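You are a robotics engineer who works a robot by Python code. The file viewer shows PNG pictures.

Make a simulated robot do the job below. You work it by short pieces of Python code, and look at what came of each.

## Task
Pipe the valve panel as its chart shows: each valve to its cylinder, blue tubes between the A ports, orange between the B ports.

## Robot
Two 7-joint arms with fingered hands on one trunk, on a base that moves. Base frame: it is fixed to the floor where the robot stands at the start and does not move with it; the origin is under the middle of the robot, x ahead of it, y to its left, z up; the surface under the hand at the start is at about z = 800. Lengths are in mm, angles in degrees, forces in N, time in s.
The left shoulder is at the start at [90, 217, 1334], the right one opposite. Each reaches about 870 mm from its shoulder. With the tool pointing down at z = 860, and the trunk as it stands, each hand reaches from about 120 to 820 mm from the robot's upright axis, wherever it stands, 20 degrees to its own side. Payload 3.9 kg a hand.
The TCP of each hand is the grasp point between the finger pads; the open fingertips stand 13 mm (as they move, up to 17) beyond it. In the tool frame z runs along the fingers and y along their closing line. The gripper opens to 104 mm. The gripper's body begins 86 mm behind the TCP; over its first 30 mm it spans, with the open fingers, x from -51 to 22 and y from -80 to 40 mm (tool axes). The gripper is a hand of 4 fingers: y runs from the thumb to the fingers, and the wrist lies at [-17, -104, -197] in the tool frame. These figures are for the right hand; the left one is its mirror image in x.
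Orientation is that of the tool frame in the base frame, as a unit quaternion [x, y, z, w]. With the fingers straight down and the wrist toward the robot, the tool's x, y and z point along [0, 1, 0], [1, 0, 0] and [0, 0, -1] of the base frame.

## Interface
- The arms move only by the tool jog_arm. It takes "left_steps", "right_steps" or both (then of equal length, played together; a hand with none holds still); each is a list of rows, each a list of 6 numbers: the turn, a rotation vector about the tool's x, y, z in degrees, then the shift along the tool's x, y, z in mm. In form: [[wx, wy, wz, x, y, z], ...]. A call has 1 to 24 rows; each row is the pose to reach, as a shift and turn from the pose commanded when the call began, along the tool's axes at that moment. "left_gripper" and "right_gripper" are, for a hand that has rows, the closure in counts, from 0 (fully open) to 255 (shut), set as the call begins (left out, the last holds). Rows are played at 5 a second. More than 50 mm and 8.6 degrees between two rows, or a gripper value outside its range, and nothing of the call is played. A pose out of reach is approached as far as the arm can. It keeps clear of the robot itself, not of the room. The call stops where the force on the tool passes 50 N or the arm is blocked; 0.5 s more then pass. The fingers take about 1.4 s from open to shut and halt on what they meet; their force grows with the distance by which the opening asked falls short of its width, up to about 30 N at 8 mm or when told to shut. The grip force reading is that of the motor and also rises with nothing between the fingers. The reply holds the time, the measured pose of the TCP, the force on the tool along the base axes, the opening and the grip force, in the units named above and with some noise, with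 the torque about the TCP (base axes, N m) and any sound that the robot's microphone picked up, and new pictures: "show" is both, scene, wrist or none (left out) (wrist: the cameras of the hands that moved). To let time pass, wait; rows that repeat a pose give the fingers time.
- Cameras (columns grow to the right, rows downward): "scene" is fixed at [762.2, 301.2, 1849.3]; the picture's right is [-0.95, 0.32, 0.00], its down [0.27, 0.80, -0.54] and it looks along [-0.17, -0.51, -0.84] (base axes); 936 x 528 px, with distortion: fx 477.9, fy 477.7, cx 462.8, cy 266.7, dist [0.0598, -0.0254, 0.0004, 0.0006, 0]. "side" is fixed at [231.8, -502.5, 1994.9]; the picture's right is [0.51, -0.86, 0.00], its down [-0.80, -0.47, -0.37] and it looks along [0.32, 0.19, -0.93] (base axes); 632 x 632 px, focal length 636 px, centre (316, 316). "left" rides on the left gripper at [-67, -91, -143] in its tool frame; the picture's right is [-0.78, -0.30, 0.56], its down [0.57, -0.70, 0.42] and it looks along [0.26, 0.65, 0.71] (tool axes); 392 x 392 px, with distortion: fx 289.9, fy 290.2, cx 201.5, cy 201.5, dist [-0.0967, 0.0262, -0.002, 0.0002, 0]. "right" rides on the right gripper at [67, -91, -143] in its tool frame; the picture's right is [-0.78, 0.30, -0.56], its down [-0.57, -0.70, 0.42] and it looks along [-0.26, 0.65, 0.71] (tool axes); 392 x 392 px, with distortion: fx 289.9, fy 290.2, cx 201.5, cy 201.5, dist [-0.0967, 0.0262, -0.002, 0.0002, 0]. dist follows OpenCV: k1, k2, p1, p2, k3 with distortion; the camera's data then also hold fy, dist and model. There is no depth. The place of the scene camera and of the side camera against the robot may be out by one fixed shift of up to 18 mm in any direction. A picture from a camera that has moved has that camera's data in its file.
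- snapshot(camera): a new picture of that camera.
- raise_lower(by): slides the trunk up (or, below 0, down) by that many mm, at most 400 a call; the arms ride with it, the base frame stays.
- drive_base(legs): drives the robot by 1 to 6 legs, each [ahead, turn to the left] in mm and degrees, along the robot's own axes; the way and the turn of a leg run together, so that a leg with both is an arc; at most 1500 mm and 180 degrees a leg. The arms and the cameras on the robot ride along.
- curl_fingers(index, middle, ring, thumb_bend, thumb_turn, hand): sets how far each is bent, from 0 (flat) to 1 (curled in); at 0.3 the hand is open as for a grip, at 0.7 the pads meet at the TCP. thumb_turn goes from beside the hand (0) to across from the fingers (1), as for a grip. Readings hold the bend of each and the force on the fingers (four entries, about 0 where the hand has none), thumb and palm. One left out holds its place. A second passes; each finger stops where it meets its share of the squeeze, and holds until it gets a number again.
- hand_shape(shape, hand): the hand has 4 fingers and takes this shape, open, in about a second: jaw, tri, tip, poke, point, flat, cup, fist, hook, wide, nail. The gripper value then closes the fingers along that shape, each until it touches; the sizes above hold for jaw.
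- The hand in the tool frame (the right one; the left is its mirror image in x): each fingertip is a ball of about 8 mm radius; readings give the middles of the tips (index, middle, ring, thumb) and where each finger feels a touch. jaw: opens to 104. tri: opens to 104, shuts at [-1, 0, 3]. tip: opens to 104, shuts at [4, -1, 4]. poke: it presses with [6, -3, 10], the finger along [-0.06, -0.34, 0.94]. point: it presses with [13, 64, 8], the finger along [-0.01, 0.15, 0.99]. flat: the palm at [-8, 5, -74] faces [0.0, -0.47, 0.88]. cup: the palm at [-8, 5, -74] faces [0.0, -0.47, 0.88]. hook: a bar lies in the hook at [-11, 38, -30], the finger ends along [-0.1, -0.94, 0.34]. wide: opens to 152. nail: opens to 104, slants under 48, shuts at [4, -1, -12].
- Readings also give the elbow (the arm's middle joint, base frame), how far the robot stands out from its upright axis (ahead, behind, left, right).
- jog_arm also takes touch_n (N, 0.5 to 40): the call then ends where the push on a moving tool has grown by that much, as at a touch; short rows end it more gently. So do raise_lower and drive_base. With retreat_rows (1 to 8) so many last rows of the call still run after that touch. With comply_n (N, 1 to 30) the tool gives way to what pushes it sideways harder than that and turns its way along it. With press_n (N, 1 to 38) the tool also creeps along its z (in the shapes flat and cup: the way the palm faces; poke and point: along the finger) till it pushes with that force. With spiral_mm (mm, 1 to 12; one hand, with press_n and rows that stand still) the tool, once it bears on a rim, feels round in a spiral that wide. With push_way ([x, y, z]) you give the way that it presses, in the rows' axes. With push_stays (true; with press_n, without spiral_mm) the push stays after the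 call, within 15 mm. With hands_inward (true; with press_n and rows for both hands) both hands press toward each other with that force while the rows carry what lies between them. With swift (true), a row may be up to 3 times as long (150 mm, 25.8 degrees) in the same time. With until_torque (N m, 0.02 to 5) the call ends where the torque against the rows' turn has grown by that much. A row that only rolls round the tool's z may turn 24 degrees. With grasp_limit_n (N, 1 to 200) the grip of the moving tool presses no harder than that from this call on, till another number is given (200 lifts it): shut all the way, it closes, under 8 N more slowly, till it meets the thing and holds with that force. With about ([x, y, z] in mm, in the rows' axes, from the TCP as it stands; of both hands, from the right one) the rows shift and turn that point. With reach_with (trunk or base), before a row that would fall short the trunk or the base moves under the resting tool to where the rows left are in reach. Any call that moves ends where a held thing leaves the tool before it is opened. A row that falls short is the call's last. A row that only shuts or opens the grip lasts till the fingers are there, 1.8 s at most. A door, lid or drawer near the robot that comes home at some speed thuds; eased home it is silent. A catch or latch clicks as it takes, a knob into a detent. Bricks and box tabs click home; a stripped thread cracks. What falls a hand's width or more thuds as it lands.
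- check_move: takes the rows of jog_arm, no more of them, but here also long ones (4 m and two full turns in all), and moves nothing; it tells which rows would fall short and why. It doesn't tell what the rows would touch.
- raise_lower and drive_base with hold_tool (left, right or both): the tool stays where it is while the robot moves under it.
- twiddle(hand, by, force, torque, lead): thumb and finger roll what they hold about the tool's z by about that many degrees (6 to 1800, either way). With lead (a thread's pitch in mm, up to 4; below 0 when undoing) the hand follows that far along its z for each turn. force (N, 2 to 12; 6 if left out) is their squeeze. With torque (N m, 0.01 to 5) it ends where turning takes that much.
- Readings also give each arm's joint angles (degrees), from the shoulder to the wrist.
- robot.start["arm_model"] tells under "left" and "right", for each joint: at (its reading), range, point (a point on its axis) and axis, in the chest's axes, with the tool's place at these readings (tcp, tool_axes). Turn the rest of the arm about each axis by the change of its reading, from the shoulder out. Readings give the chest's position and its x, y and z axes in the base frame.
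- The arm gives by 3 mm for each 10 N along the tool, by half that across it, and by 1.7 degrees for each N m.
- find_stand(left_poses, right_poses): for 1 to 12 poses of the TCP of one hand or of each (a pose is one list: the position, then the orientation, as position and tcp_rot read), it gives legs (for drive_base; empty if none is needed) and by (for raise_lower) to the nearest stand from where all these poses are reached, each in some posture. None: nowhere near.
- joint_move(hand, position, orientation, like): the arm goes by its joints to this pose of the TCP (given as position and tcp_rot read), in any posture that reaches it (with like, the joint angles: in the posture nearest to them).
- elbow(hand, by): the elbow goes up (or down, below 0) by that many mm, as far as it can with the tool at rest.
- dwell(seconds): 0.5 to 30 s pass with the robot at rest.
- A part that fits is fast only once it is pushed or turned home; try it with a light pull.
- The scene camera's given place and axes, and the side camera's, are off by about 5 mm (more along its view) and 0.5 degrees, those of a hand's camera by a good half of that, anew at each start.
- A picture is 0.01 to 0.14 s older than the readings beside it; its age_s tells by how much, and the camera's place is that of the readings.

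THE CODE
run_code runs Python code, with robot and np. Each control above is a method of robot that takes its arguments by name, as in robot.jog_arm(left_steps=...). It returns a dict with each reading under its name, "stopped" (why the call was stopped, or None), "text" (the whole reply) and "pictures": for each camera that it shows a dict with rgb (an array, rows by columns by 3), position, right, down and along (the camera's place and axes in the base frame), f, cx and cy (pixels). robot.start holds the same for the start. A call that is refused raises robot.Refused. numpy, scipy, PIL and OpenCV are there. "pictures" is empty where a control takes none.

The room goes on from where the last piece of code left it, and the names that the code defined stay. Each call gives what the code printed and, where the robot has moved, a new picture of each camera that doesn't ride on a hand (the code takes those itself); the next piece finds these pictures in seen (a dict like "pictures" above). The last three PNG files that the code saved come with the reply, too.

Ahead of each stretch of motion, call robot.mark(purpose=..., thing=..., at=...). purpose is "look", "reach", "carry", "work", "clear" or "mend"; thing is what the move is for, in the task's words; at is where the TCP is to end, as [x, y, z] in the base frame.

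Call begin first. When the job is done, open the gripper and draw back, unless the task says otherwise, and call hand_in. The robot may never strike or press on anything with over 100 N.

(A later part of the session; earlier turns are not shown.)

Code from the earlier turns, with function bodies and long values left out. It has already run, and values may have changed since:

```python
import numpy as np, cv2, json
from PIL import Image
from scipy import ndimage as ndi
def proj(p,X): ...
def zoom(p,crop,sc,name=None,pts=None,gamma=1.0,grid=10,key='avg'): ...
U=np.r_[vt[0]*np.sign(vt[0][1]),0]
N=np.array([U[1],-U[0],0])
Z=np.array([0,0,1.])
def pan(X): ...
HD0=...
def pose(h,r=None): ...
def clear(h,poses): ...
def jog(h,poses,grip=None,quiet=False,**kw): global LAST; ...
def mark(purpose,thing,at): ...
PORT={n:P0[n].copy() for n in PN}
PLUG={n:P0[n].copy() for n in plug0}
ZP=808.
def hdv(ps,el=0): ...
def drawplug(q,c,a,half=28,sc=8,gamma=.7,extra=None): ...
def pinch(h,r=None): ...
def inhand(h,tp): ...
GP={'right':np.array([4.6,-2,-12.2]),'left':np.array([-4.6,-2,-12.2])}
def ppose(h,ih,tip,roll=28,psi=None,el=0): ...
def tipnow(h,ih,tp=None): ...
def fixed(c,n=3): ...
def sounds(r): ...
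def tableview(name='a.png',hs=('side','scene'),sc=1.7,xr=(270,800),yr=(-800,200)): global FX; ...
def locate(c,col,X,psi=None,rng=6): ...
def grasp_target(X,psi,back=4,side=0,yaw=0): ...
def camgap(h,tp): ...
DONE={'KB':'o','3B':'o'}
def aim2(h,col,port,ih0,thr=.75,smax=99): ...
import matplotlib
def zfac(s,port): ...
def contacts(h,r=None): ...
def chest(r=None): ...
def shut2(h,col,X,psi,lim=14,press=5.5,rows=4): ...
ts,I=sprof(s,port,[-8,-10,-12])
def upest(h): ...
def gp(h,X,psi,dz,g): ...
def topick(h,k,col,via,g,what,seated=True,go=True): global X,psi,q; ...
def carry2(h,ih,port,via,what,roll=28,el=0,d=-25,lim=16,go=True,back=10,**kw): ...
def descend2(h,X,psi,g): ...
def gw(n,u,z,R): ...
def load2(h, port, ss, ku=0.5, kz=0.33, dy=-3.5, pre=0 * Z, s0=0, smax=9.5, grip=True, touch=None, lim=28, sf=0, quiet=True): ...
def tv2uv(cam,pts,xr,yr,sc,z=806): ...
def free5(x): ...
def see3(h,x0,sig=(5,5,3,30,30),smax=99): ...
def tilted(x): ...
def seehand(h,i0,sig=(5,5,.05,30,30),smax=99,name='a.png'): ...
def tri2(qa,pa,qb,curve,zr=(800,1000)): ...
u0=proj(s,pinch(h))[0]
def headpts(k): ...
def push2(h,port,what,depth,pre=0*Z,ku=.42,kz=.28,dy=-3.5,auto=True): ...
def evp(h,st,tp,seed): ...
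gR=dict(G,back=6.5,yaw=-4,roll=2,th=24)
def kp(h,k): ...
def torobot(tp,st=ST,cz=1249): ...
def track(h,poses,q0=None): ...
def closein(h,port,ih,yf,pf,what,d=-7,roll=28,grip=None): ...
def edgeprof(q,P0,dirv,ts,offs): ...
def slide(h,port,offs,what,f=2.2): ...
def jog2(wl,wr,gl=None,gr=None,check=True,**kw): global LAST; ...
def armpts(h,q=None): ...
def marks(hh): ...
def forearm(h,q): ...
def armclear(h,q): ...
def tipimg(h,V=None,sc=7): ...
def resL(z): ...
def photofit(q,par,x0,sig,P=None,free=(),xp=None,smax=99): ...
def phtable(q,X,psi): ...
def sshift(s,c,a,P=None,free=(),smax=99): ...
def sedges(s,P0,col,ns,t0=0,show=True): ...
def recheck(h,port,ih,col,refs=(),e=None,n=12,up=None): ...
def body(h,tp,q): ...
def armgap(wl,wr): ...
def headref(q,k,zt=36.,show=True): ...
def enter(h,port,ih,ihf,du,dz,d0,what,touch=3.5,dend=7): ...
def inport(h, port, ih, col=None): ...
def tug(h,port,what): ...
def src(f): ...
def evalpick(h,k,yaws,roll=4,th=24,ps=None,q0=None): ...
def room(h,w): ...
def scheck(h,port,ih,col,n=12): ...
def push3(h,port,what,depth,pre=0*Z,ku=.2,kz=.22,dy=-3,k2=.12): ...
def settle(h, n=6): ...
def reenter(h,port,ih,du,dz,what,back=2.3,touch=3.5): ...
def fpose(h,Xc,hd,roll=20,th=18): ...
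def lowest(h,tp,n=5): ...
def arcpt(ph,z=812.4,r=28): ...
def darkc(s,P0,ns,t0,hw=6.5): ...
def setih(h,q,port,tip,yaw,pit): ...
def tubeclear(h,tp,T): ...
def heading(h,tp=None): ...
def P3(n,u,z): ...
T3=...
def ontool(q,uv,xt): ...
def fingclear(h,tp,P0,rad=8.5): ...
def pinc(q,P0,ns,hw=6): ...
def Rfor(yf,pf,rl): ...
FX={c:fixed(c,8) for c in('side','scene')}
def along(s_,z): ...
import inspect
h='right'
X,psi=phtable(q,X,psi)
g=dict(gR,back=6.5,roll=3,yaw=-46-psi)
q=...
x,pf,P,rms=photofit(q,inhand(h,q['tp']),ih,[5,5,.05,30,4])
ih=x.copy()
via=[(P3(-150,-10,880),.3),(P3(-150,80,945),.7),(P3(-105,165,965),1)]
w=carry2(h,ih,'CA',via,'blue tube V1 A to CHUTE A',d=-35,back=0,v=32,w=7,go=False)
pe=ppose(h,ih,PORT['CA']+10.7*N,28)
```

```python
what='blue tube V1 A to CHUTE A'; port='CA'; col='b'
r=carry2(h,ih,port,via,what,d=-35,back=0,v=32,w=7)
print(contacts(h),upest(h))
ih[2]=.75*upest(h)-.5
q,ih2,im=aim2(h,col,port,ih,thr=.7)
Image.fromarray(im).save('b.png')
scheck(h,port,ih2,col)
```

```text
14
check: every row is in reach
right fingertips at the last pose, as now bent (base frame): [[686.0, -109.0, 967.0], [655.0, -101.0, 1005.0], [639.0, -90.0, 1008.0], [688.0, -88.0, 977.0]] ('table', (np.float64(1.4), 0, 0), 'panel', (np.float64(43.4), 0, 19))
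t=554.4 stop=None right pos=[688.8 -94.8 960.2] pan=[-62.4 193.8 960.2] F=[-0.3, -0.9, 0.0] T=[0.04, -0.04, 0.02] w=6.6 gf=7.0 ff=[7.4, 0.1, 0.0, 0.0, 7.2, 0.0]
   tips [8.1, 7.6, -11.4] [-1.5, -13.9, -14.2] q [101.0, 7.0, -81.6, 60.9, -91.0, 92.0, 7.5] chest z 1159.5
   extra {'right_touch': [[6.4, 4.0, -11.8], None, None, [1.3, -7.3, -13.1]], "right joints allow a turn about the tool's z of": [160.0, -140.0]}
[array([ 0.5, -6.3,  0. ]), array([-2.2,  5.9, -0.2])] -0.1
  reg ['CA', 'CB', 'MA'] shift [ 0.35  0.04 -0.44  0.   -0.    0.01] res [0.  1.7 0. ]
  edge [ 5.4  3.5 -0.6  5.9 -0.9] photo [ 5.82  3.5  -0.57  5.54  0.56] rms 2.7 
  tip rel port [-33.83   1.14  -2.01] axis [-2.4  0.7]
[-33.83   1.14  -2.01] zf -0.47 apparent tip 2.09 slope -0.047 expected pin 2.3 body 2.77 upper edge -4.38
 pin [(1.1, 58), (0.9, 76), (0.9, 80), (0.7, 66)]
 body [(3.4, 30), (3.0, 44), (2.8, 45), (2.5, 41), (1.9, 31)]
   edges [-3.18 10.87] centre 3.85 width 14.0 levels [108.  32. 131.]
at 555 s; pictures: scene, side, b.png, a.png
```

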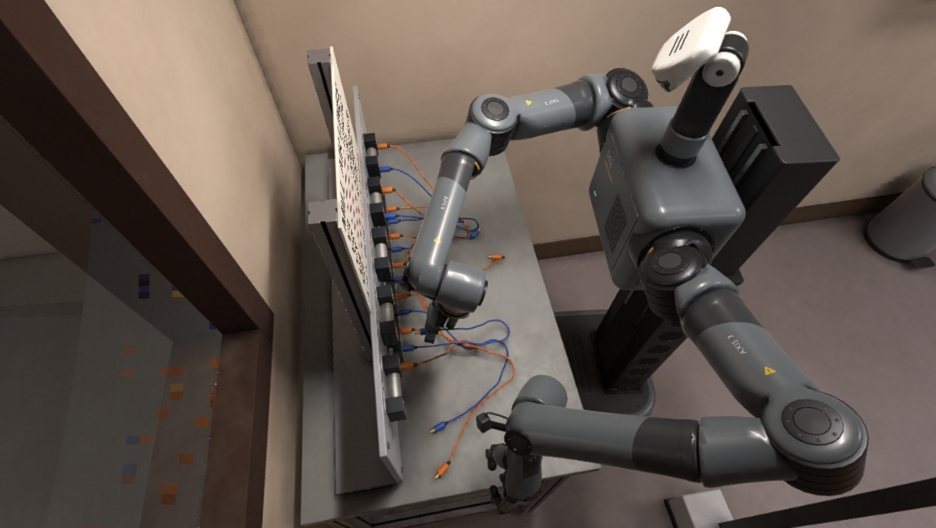

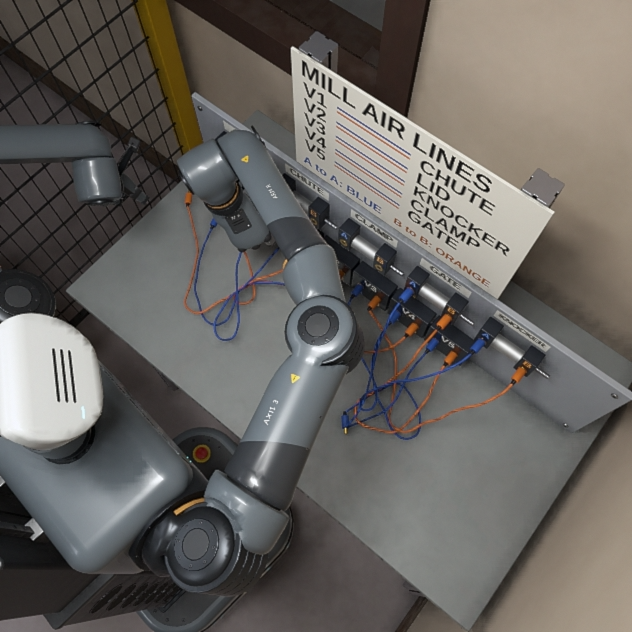

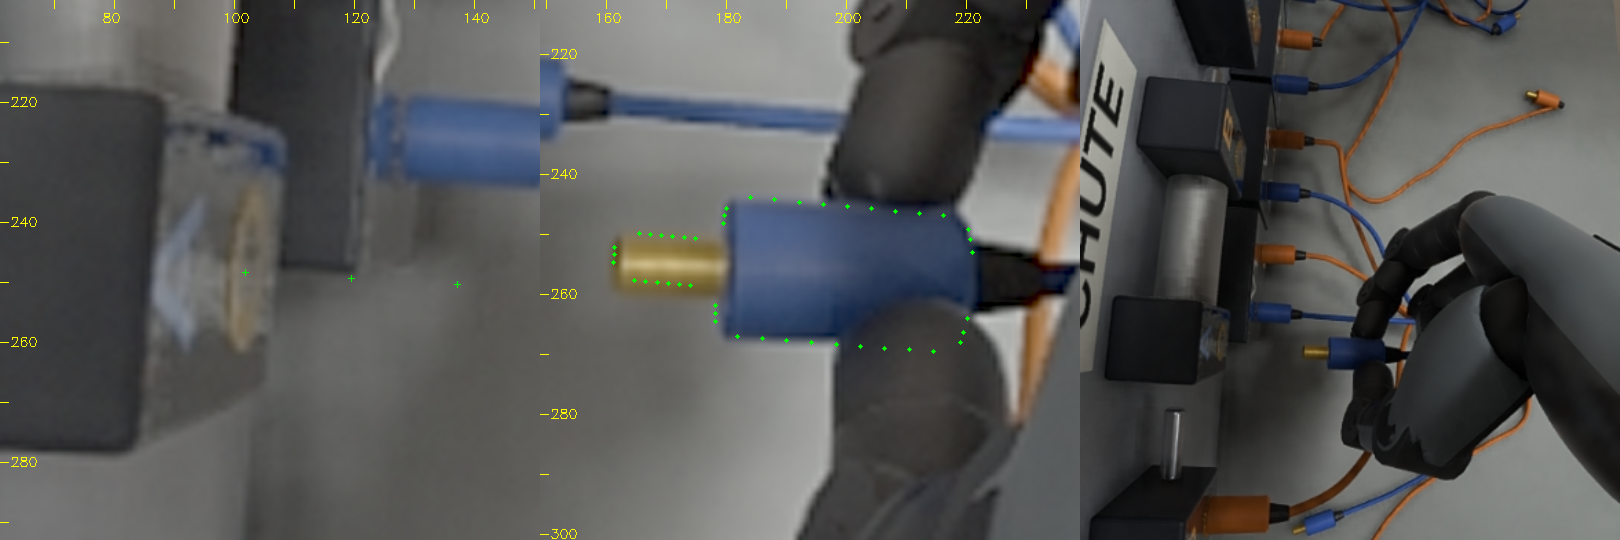

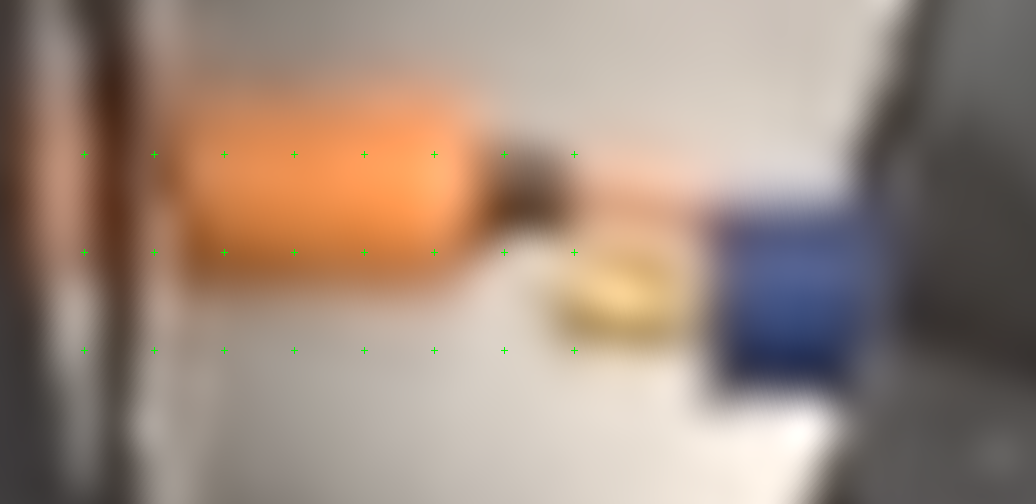

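```python
s=fixed('scene',16)
for k,c in (('LB','o'),('1A','b'),('1B','o'),('GA','b'),('GB','o')):
    print(k,round(zfac(s,k)[0],2)); sedges(s,PORT[k],c,np.array([-5.,-8,-11,-14]))
t_,a_=tipnow(h,ih2); rel_=(pan(t_)-pan(PORT[port]))[0]
for d in (12.5,14,16,18,20): sedges(s,PORT[port],'b',rel_[0]-np.array([d-.5,d,d+.5]),t0=3)
print(headref(q,'CA'))
```

```text
LB -0.39
   edges [-8.55  7.69] centre -0.43 width 16.2 levels [51. 23. 46.]
1A -0.44
   edges [-8.59  8.62] centre 0.02 width 17.2 levels [65. 40. 68.]
1B -0.48
   edges [-7.33  8.48] centre 0.57 width 15.8 levels [57. 30. 72.]
GA -0.82
   edges [-7.73  3.  ] centre -2.37 width 10.7 levels [133.  68.  62.]
GB -0.91
   edges [-7.2  11.67] centre 2.23 width 18.9 levels [109.  55. 110.]
   edges [-3.08 11.06] centre 3.99 width 14.1 levels [109.  42. 132.]
   edges [-3.12 10.88] centre 3.88 width 14.0 levels [108.  31. 136.]
   edges [-3.17 10.67] centre 3.75 width 13.8 levels [107.  28. 119.]
   edges [-3.24 10.22] centre 3.49 width 13.5 levels [107.  28.  62.]
   edges [-4.41  9.91] centre 2.75 width 14.3 levels [108.  29.  25.]
   head CA edges 12.89 -14.22 centre -0.67
-0.6653623603216712
at 555 s; pictures: none, as the robot has not moved
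```

```python
for sz in (3,):
    x,pf,P,rms=photofit(q,inhand(h,q['tp']),ih2,[5,5,sz,30,4]); t_,a_=tipnow(h,x); print(x.round(2),round(rms,2),(pan(t_)-pan(PORT[port]))[0].round(2),np.degrees([a_@U,a_@Z]).round(1))
# head edges in the scene picture
import matplotlib; matplotlib.use('Agg')
ts=np.arange(-30,30.01,.1)
for k in ('LA','LB','CA','CB','MA'):
    I=edgeprof(s,PORT[k]+36*Z,U,ts,[n*N for n in(6,9,12,15,18,21)]); g_=np.gradient(ndi.gaussian_filter1d(I,3))
    m=(ts>-19)&(ts<-8); i=np.where(m)[0][np.abs(g_[m]).argmax()]; sl=slice(i-15,i+16)
    print(k,'far top edge',round(float(np.abs(g_[sl])@ts[sl]/np.abs(g_[sl]).sum()),2),I[::30].round())
u0=proj(s,PORT['CA'])[0]
zoom(s,(int(u0[0])-30,int(u0[1])-40,int(u0[0])+50,int(u0[1])+55),10,name='a.png',gamma=.7);
```

```text
[ 5.82  4.94  3.39  6.23 -0.78] 2.58 [-33.7    1.03   1.82] [-1.2 -0.2]
Traceback (most recent call last):
  File "code349", line 4, in <module>
    import matplotlib; matplotlib.use('Agg')
    ^^^^^^^^^^^^^^^^^
ModuleNotFoundError: No module named 'matplotlib'
at 555 s; pictures: none, as the robot has not moved
```

```python
ts=np.arange(-30,30.01,.1)
for k in ('LA','LB','CA','CB','MA'):
    I=edgeprof(s,PORT[k]+36*Z,U,ts,[n*N for n in(6,9,12,15,18,21)]); g_=np.gradient(ndi.gaussian_filter1d(I,3))
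    m=(ts>-19)&(ts<-8); i=np.where(m)[0][np.abs(g_[m]).argmax()]; sl=slice(i-15,i+16)
    print(k,'far top edge',round(float(np.abs(g_[sl])@ts[sl]/np.abs(g_[sl]).sum()),2),I[::30].round())
u0=proj(s,PORT['CA'])[0]
zoom(s,(int(u0[0])-30,int(u0[1])-40,int(u0[0])+50,int(u0[1])+55),10,name='a.png',gamma=.7,pts=proj(s,np.array([PORT[k]+36*Z+a*13.5*U+n*N for k in('CA','LB','CB') for a in(-1,1) for n in(0,27)])));
```

```text
LA far top edge -13.99 [144. 144. 145. 147. 144. 125.  59.  60.  60.  60.  60.  60.  60.  60.  43.  26.  28.  29.  28.  37.  75.]
LB far top edge -13.37 [ 15.  30.  40.  37.  37.  42.  34.  34.  35.  36.  38.  40.  41.  42.  33.  24.  22.  29.  94. 110. 122.]
CA far top edge -13.5 [101.  98.  95.  91.  88.  81.  36.  26.  26.  26.  25.  24.  23.  23.  20.  19.  21.  21.  20.  20.  20.]
CB far top edge -14.2 [16. 15. 23. 50. 61. 58. 50. 50. 51. 51. 50. 49. 49. 48. 42. 22. 20. 19. 15. 49. 83.]
MA far top edge -13.29 [155. 155. 155. 156. 157. 147.  73.  50.  54.  54.  54.  54.  54.  55.  51.  25.  17.  17.  17.  17.  17.]
at 555 s; pictures: a.png
```

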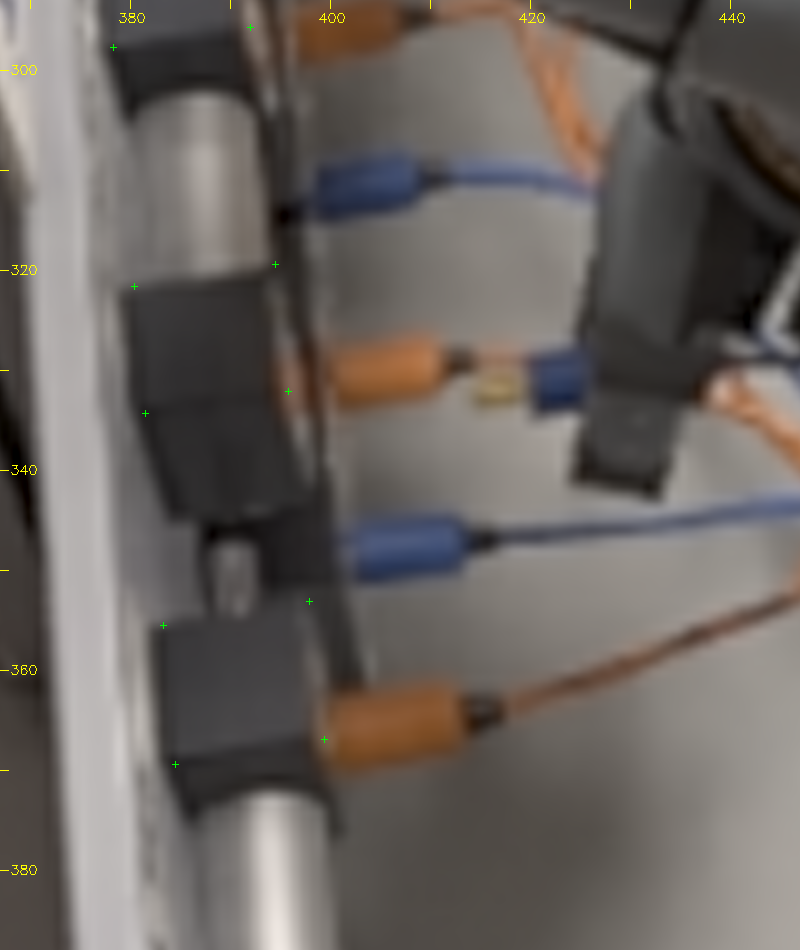

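```python
ih3=setih(h,q,port,(-33.8,1.2,-2.9),-2.2,0.5); print(ih3.round(2))
ihf=closein(h,port,ih3,ih3[3]-0.0,ih3[4],what)
x,rel_,qc=recheck(h,port,ih3,col)
```

```text
[ 5.88  3.11 -1.3   5.63  0.34]
  at home ('cam n max', np.float64(23.6), 'z', np.float64(1145.0), np.float64(1176.0), 'u', np.float64(186.0)) ('table', (np.float64(156.3), 0, 1), 'panel', (np.float64(4.4), 0, 5))
t=556.0 stop=None right pos=[ 717.7 -100.1  962.3] pan=[-33.1 193.  962.3] F=[-0.8, -0.3, -0.8] T=[0.04, 0.01, 0.01] w=6.7 gf=7.3 ff=[7.2, 0.0, 0.0, 0.1, 7.1, 0.0]
   tips [8.4, 9.2, -12.5] [-1.5, -13.9, -14.2] q [101.0, 5.5, -81.7, 53.9, -91.1, 91.4, -0.3] chest z 1159.5
   extra {'right_touch': [[5.9, 3.9, -12.4], None, None, [0.7, -7.5, -14.2]], "right joints allow a turn about the tool's z of": [170.0, -140.0]}
   [array([-0.1, -6. ,  0.4]), array([-3.2,  6.3,  0.5])]
  in hand [ 5.4   2.28 -1.3   8.21 -1.46] 2.4 tip [-5.71  1.81 -1.12] axis [ 3.1 -0.1] contacts up 0.5
   head CA edges 13.1 -13.91 centre -0.41
   edges [-4.58  8.48] centre 1.95 width 13.1 levels [93. 16. 85.]
  du 2.52 scene pin [(-3.7, 60), (-4.1, 91), (-4.4, 106), (-4.9, 100)] expected pin 2.8 body 2.26 upper edge -4.89 zf -0.47
at 556 s; pictures: scene, side, a.png
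```

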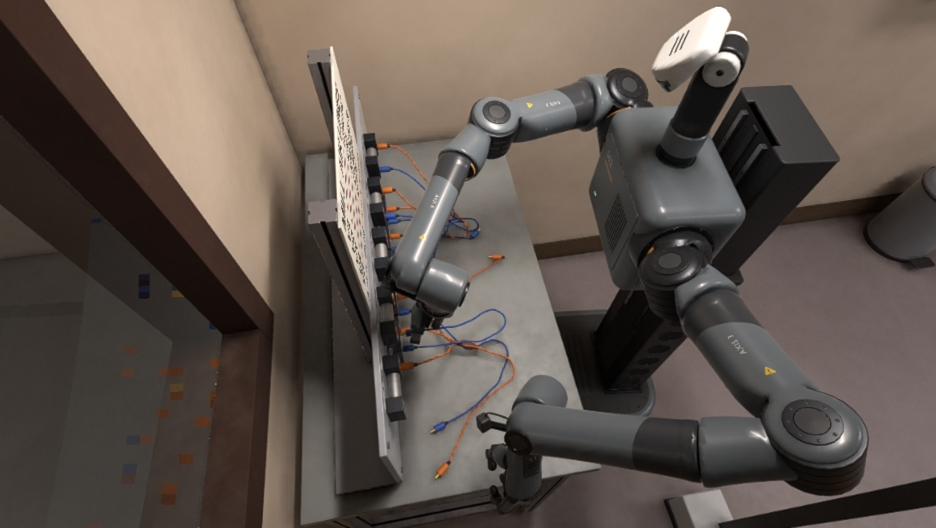

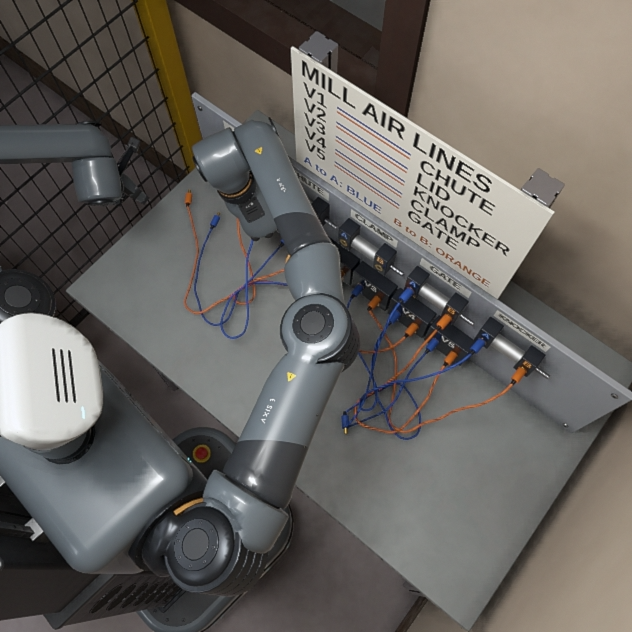

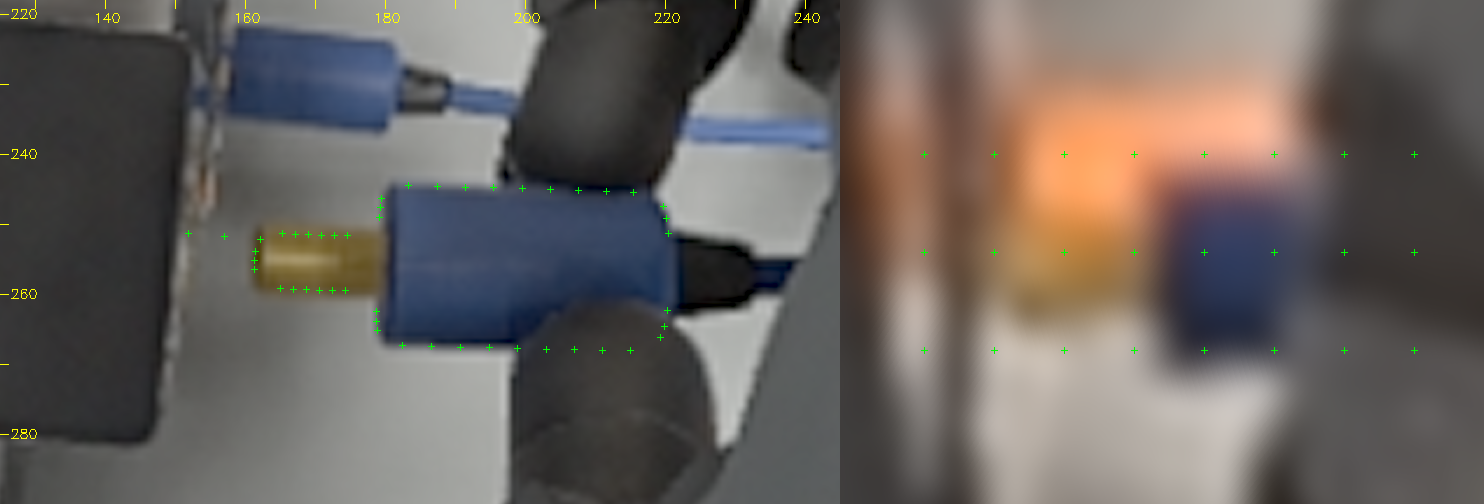

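```python
r=enter(h,port,x,ihf,1.6,-1.3,rel_[0],what)
x2,rel2,qc=inport(h,port,x,col)
```

```text
t=558.5 stop=stopped in row 9 (right hand): the force on the tool changed by as much as was asked; the commanded pose now lies on the row's line, as far along as the tool got right pos=[ 725.4 -102.5  966.1] pan=[-25.1 191.8 966.1] F=[-1.5, -1.3, -0.1] T=[0.04, 0.01, -0.01] w=6.1 gf=15.1 ff=[13.6, 0.1, 0.1, 0.0, 12.7, 0.1]
   tips [8.6, 7.8, -12.5] [-1.3, -12.6, -14.0] q [101.2, 5.0, -81.7, 51.6, -91.1, 91.3, -2.1] chest z 1159.5
   extra {'right_touch': [[6.5, 3.9, -12.2], None, None, [0.6, -8.5, -12.9]], "right joints allow a turn about the tool's z of": [170.0, -140.0], 'stopped in row 9 (right hand)': "the force on the tool changed by as much as was asked; the commanded pose now lies on the row's line, as far along as the tool got"}
   F n,u,z [-1.3 -1.5 -0.1] moment about tip n,u,z [24. 25. 35.] []
   [array([ 0.5, -6.2,  0.4]), array([-2.5,  7.2, -0.6])]
  in hand [ 5.2  1.6 -1.3  6.6 -4.7] 3.8 tip [ 2.7 -0.6  0.9] axis [ 3.1 -3.8] 15.6
   edges [-6.6   5.35] centre -0.63 width 12.0 levels [70. 12. 62.]
   upper edge if in line -7.1
at 558 s; pictures: scene, side, a.png
```

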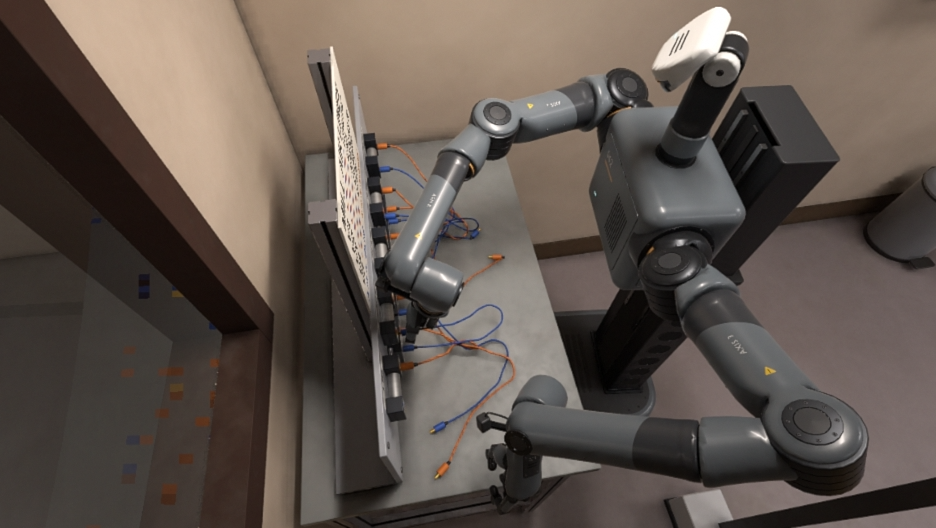

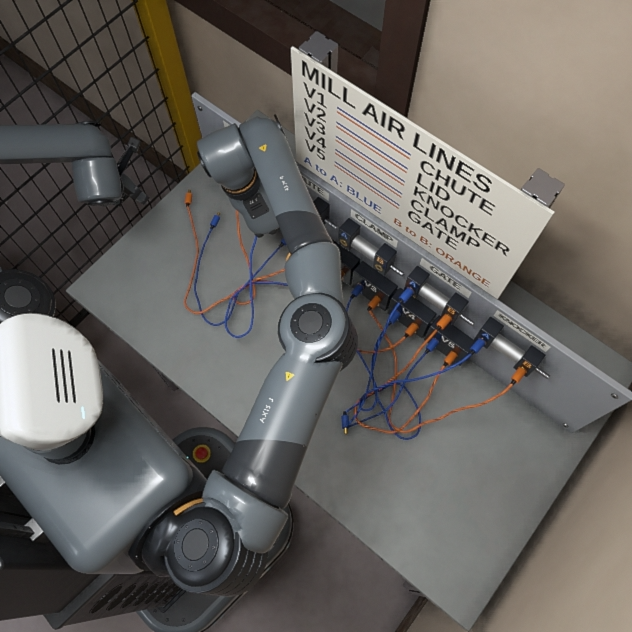

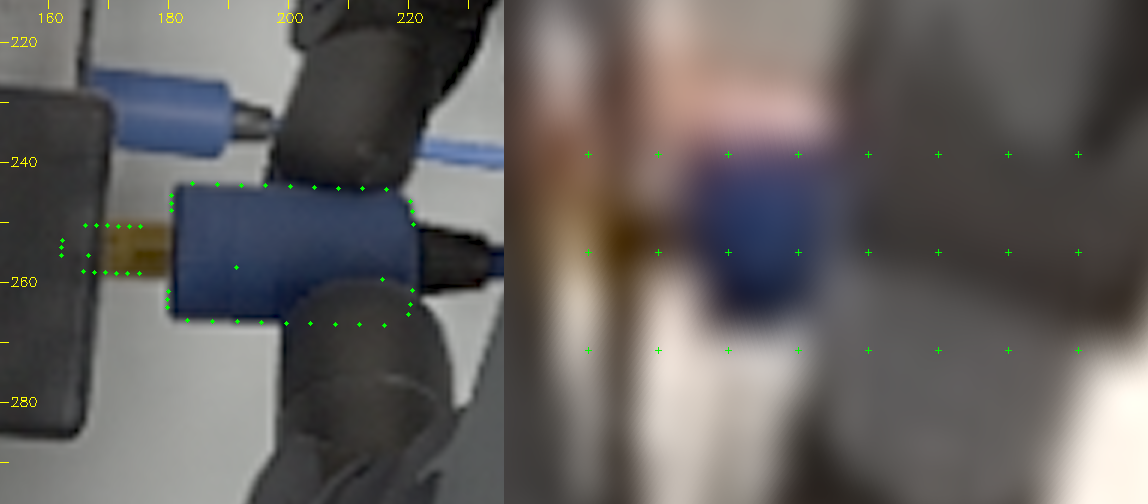

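```python
r=push3(h,port,what,rel2[0],pre=1.2*U-1.3*Z,ku=.4,kz=.22,k2=.3)
print(sounds(r))
x2,rel2,qc=inport(h,port,x2,col)
```

```text
t 560.4 None [-18.9 194.6 964.6] [29.8, 0.1, 0.0, 0.0, 22.6, 0.0] 6.0
   F n,u,z [-7.7 -5.1 -3.7] moment about tip n,u,z [-20.  -9. -22.] []
   [array([ 1.8, -7.3, -1. ]), array([-4. ,  5.3,  0.3])] 22.7
  t 562.2 None [-15.3 195.3 965.5] [31.5, 0.0, 0.0, 0.0, 21.1, 0.0] 6.1
   F n,u,z [-14.4  -8.8  -4.4] moment about tip n,u,z [ 44. -18.  46.] ['heard: snap']
   [array([ 2. , -8.9, -0.1]), array([-2.7,  4.2, -1.3])] 25.6
['heard: snap']
  in hand [ 5.2 -2.3 -1.3 16.8 -2.3] 6.9 tip [11.2  1.7  0.7] axis [7.9 2.7] 25.7
   edges [-7.88  6.29] centre -0.8 width 14.2 levels [68.  6. 28.]
   upper edge if in line -7.1
at 562 s; pictures: scene, side, a.png
```

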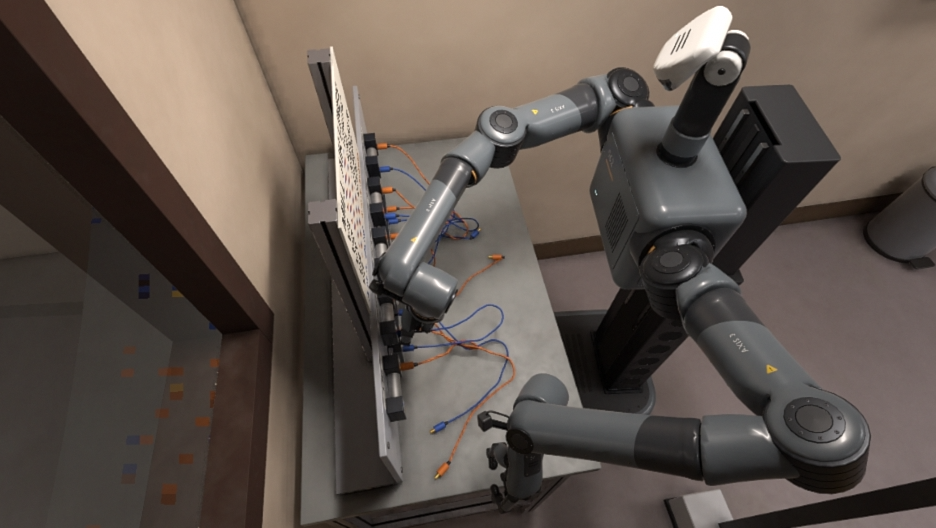

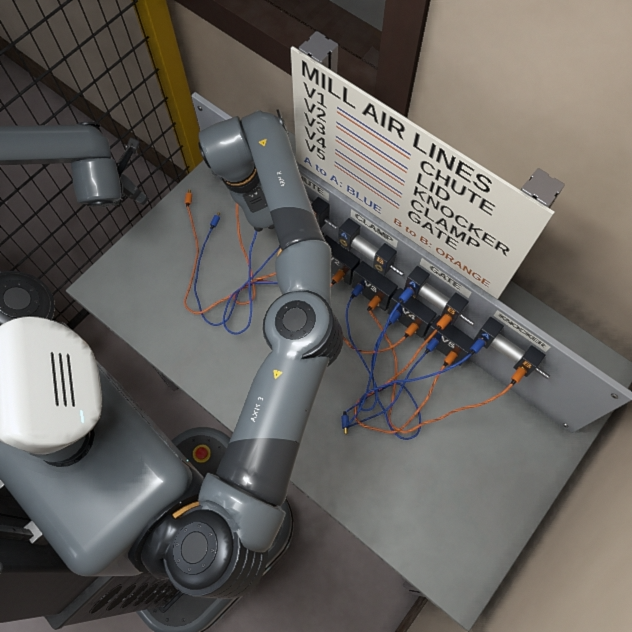

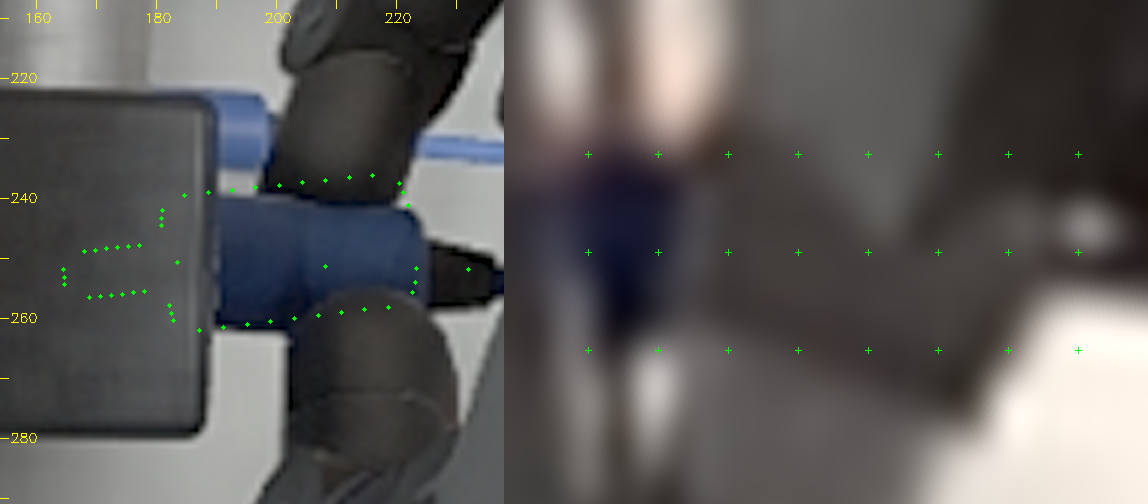

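```python
F=tug(h,port,'the plug in CHUTE A')
if F[0]>2: DONE['CA']='b'
tableview('a.png',sc=2.0,xr=(370,760),yr=(-560,-60))
X,psi=locate('scene','o',np.array([447,-318,ZP]),-20,rng=10)
Image.fromarray(drawplug(FX['scene'],X,hdv(psi),half=25,sc=12,gamma=.7)).save('b.png')
```

```text
pull [ 4.2 -3.6  0.5] [] [array([ 0.5, -7.8,  0.4]), array([-3. ,  4.7,  0.3])]
  plug [ 449.34 -317.42  -16.97] pan [-265.  -63.] [35]
at 563 s; pictures: scene, side, a.png, b.png
```

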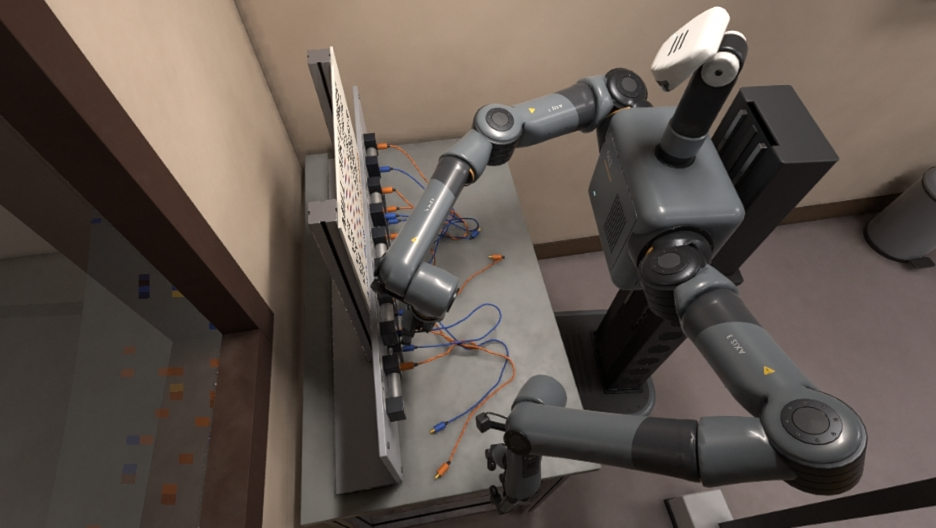

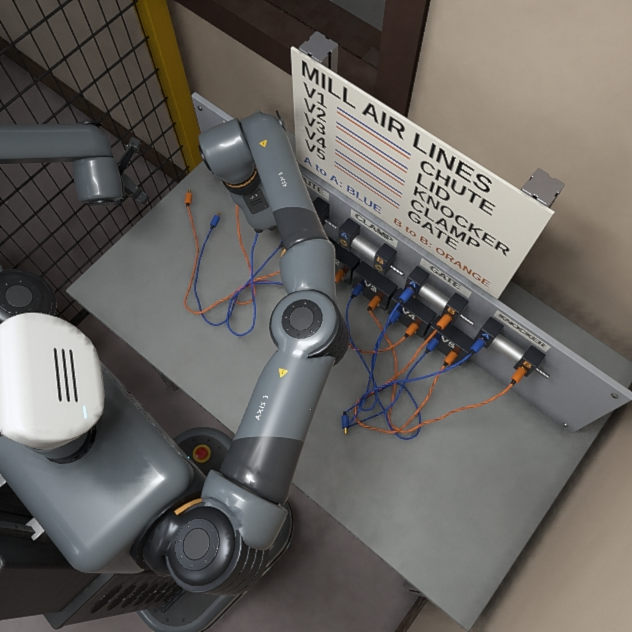

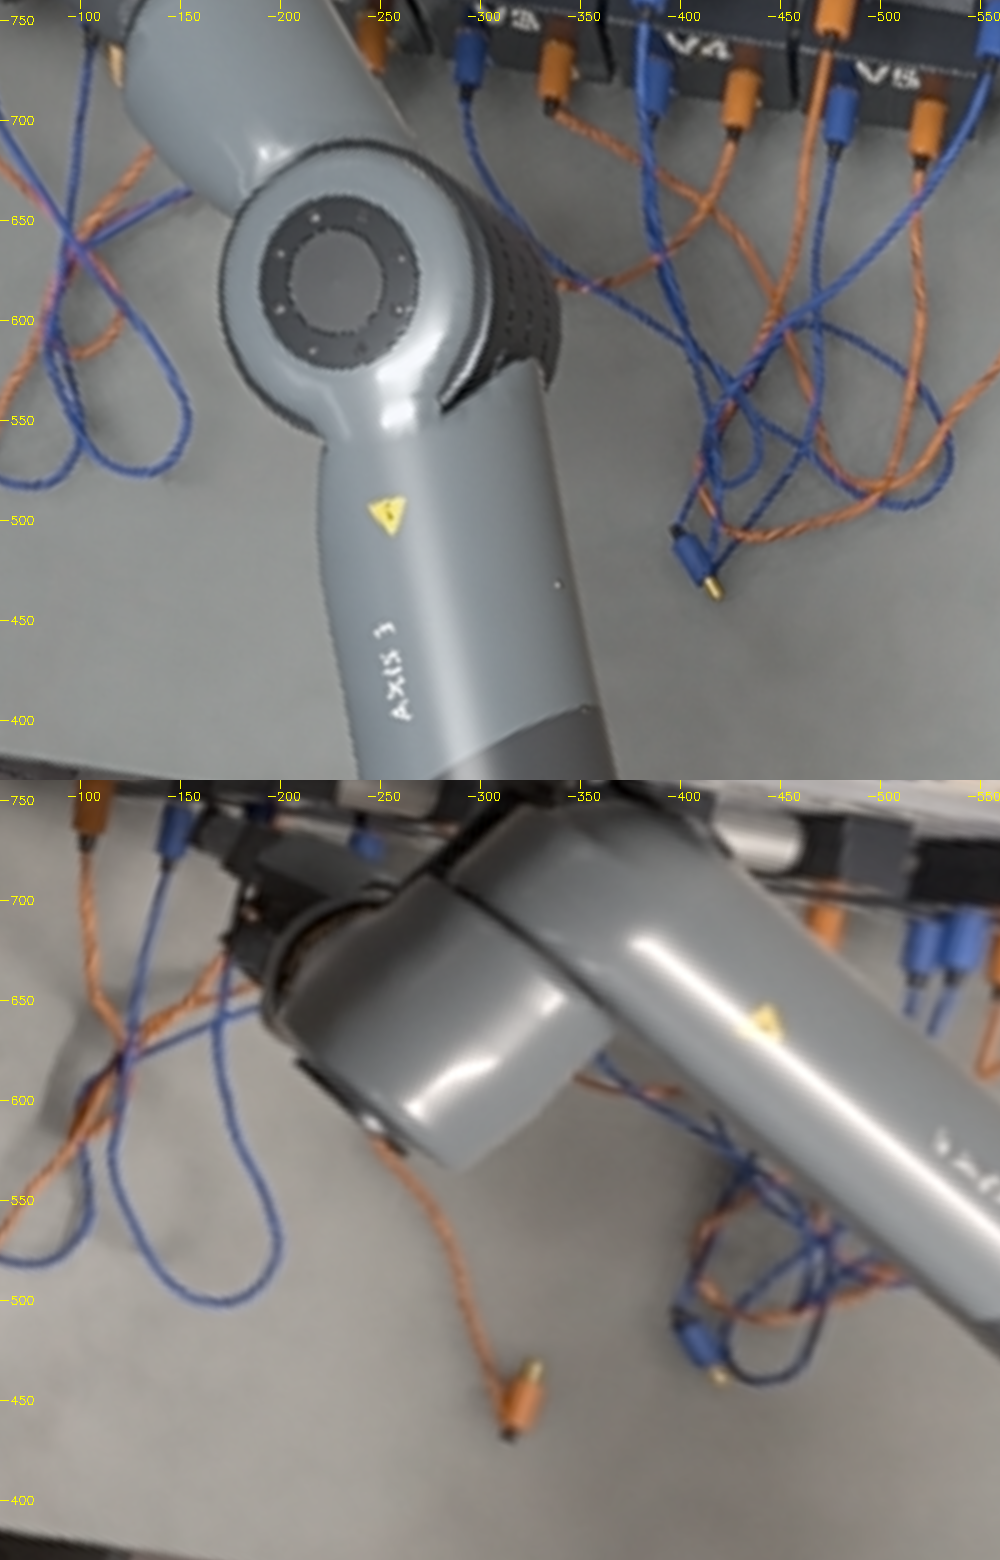

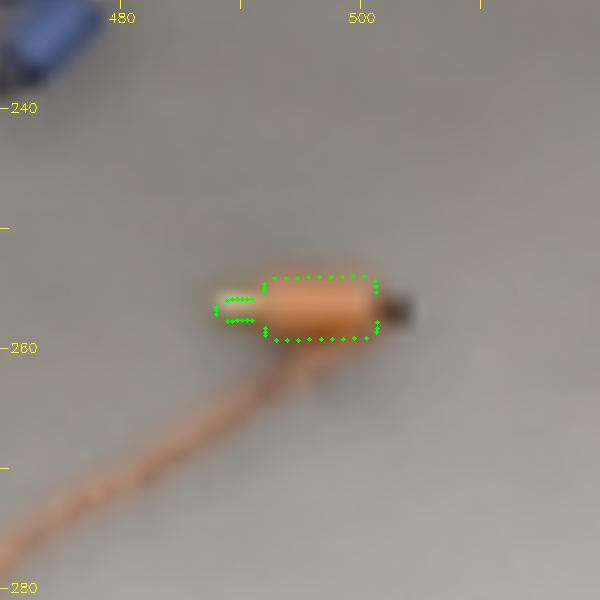

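```python
PLUG['O3b']=X.copy(); HD0['O3b']=psi
TCA=np.array([P3(-31,190,975),P3(-70,180,955),P3(-130,150,915),P3(-190,105,875),P3(-229,116,856),P3(-215,160,845),P3(-130,168,860),P3(-31,171,855)])
evalpick(h,'O3b',[-4,4,10],roll=8)
g=dict(gR,yaw=2,roll=8,back=6.5)
via=[(P3(-125,150,1005),.2),(P3(-215,20,960),.7)]
w=topick(h,'O3b','o',via,g,'orange tube of V4 B: free plug',go=False)
room(h,w); print([tubeclear(h,x,TCA)[0][1] for x in w]); print([pan(x[0]+x[1]@GP[h])[0].round() for x in w])
```

```text
right O3b hand heading -21 margin 21.0 err 0.0 elbow [-235. -247. 1156.] arm (179, 'GA') hand 222.8 cam (np.float64(-223.8), np.float64(965.0)) [  85.   30. -105.  117. -106.   94.   44.]
right O3b hand heading -13 margin 21.0 err 0.0 elbow [-235. -248. 1161.] arm (187, 'GA') hand 231.6 cam (np.float64(-232.0), np.float64(965.0)) [  86.   31. -106.  120. -110.   94.   40.]
right O3b hand heading -7 margin 22.0 err 0.0 elbow [-236. -250. 1165.] arm (193, 'GA') hand 238.6 cam (np.float64(-238.7), np.float64(965.0)) [  86.   31. -107.  122. -113.   93.   36.]
17
check: every row is in reach
right fingertips at the last pose, as now bent (base frame): [[437.0, -325.0, 822.0], [409.0, -306.0, 859.0], [392.0, -294.0, 860.0], [438.0, -303.0, 826.0]] ('table', (np.float64(10.5), 16, 0), 'panel', (np.float64(0.2), 0, 5))
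  arm [28, 28, 33, 43, 63, 96, 129, 156, 176, 194, 211, 219, 221, 214, 210, 196, 190] hand [0, 1, 8, 22, 44, 81, 116, 142, 161, 178, 195, 214, 225, 228, 231, 229, 229] margin 13.0 err 0.0
[2.7, 4.1, 11.8, 21.5, 32.7, 55.7, 77.8, 93.3, 103.2, 110.0, 115.1, 118.2, 120.0, 126.6, 131.7, 128.6, 126.0]
[array([-15., 189., 976.]), array([-16., 189., 978.]), array([-22., 186., 985.]), array([ -33.,  180., 1000.]), array([ -55.,  175., 1006.]), array([ -91.,  163., 1014.]), array([-126.,  146., 1018.]), array([-154.,  121., 1014.]), array([-175.,   89., 1005.]), array([-193.,   57.,  993.]), array([-210.,   26.,  978.]), array([-229.,   -1.,  958.]), array([-246.,  -25.,  933.]), array([-261.,  -46.,  904.]), array([-270.,  -60.,  869.]), array([-272.,  -62.,  838.]), array([-272.,  -62.,  822.])]
at 563 s; pictures: scene, side
```

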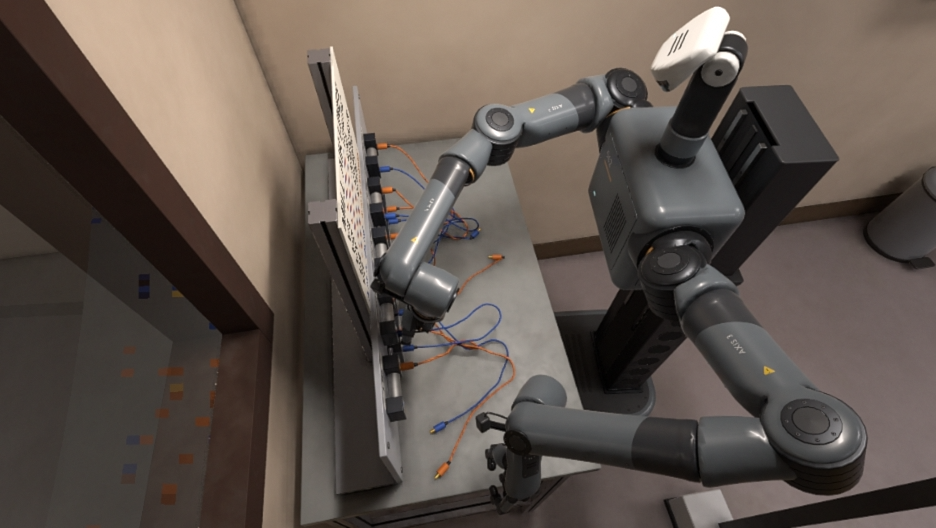

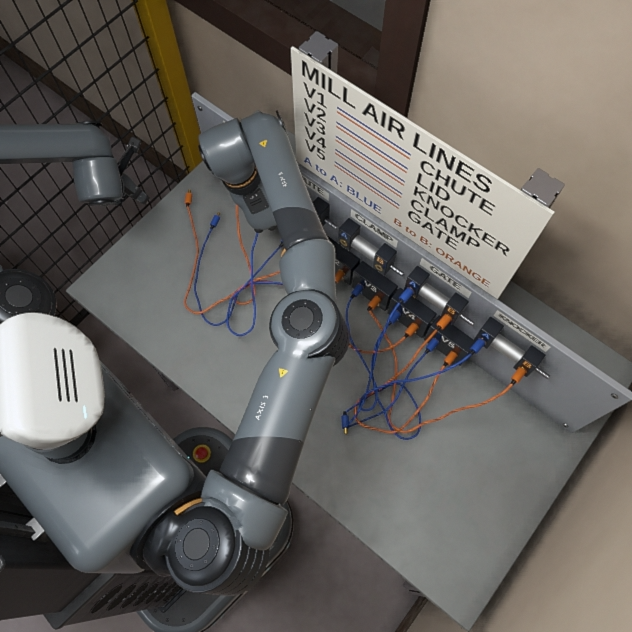

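```python
topick(h,'O3b','o',via,g,'orange tube of V4 B: free plug')
X,psi=phtable(q,X,psi)
```

```text
17
check: every row is in reach
right fingertips at the last pose, as now bent (base frame): [[437.0, -325.0, 822.0], [409.0, -306.0, 859.0], [392.0, -294.0, 860.0], [438.0, -303.0, 826.0]] ('table', (np.float64(10.5), 16, 0), 'panel', (np.float64(0.2), 0, 5))
t=566.9 stop=None right pos=[ 441.8 -314.3  808.3] pan=[-273.1  -60.7  808.3] F=[0.2, 0.2, 0.5] T=[0.02, 0.0, 0.03] w=22.0 gf=0.0 ff=[0.0, 0.0, 0.0, 0.0, 0.0, 0.1]
   tips [8.6, 18.0, -13.0] [0.6, -19.4, -12.4] q [89.8, 31.2, -106.4, 120.5, -105.4, 92.0, 40.9] chest z 1158.2
   extra {"right joints allow a turn about the tool's z of": [160.0, -90.0]}
  no rings
  plug [ 448.43 -319.25  -18.25] pan [-266.  -65.] [36]
pinch off [-0.9  1.8 12.3]
  photo [ 448.74 -319.04  -19.14] 5.1
at 567 s; pictures: scene, side, a.png
```

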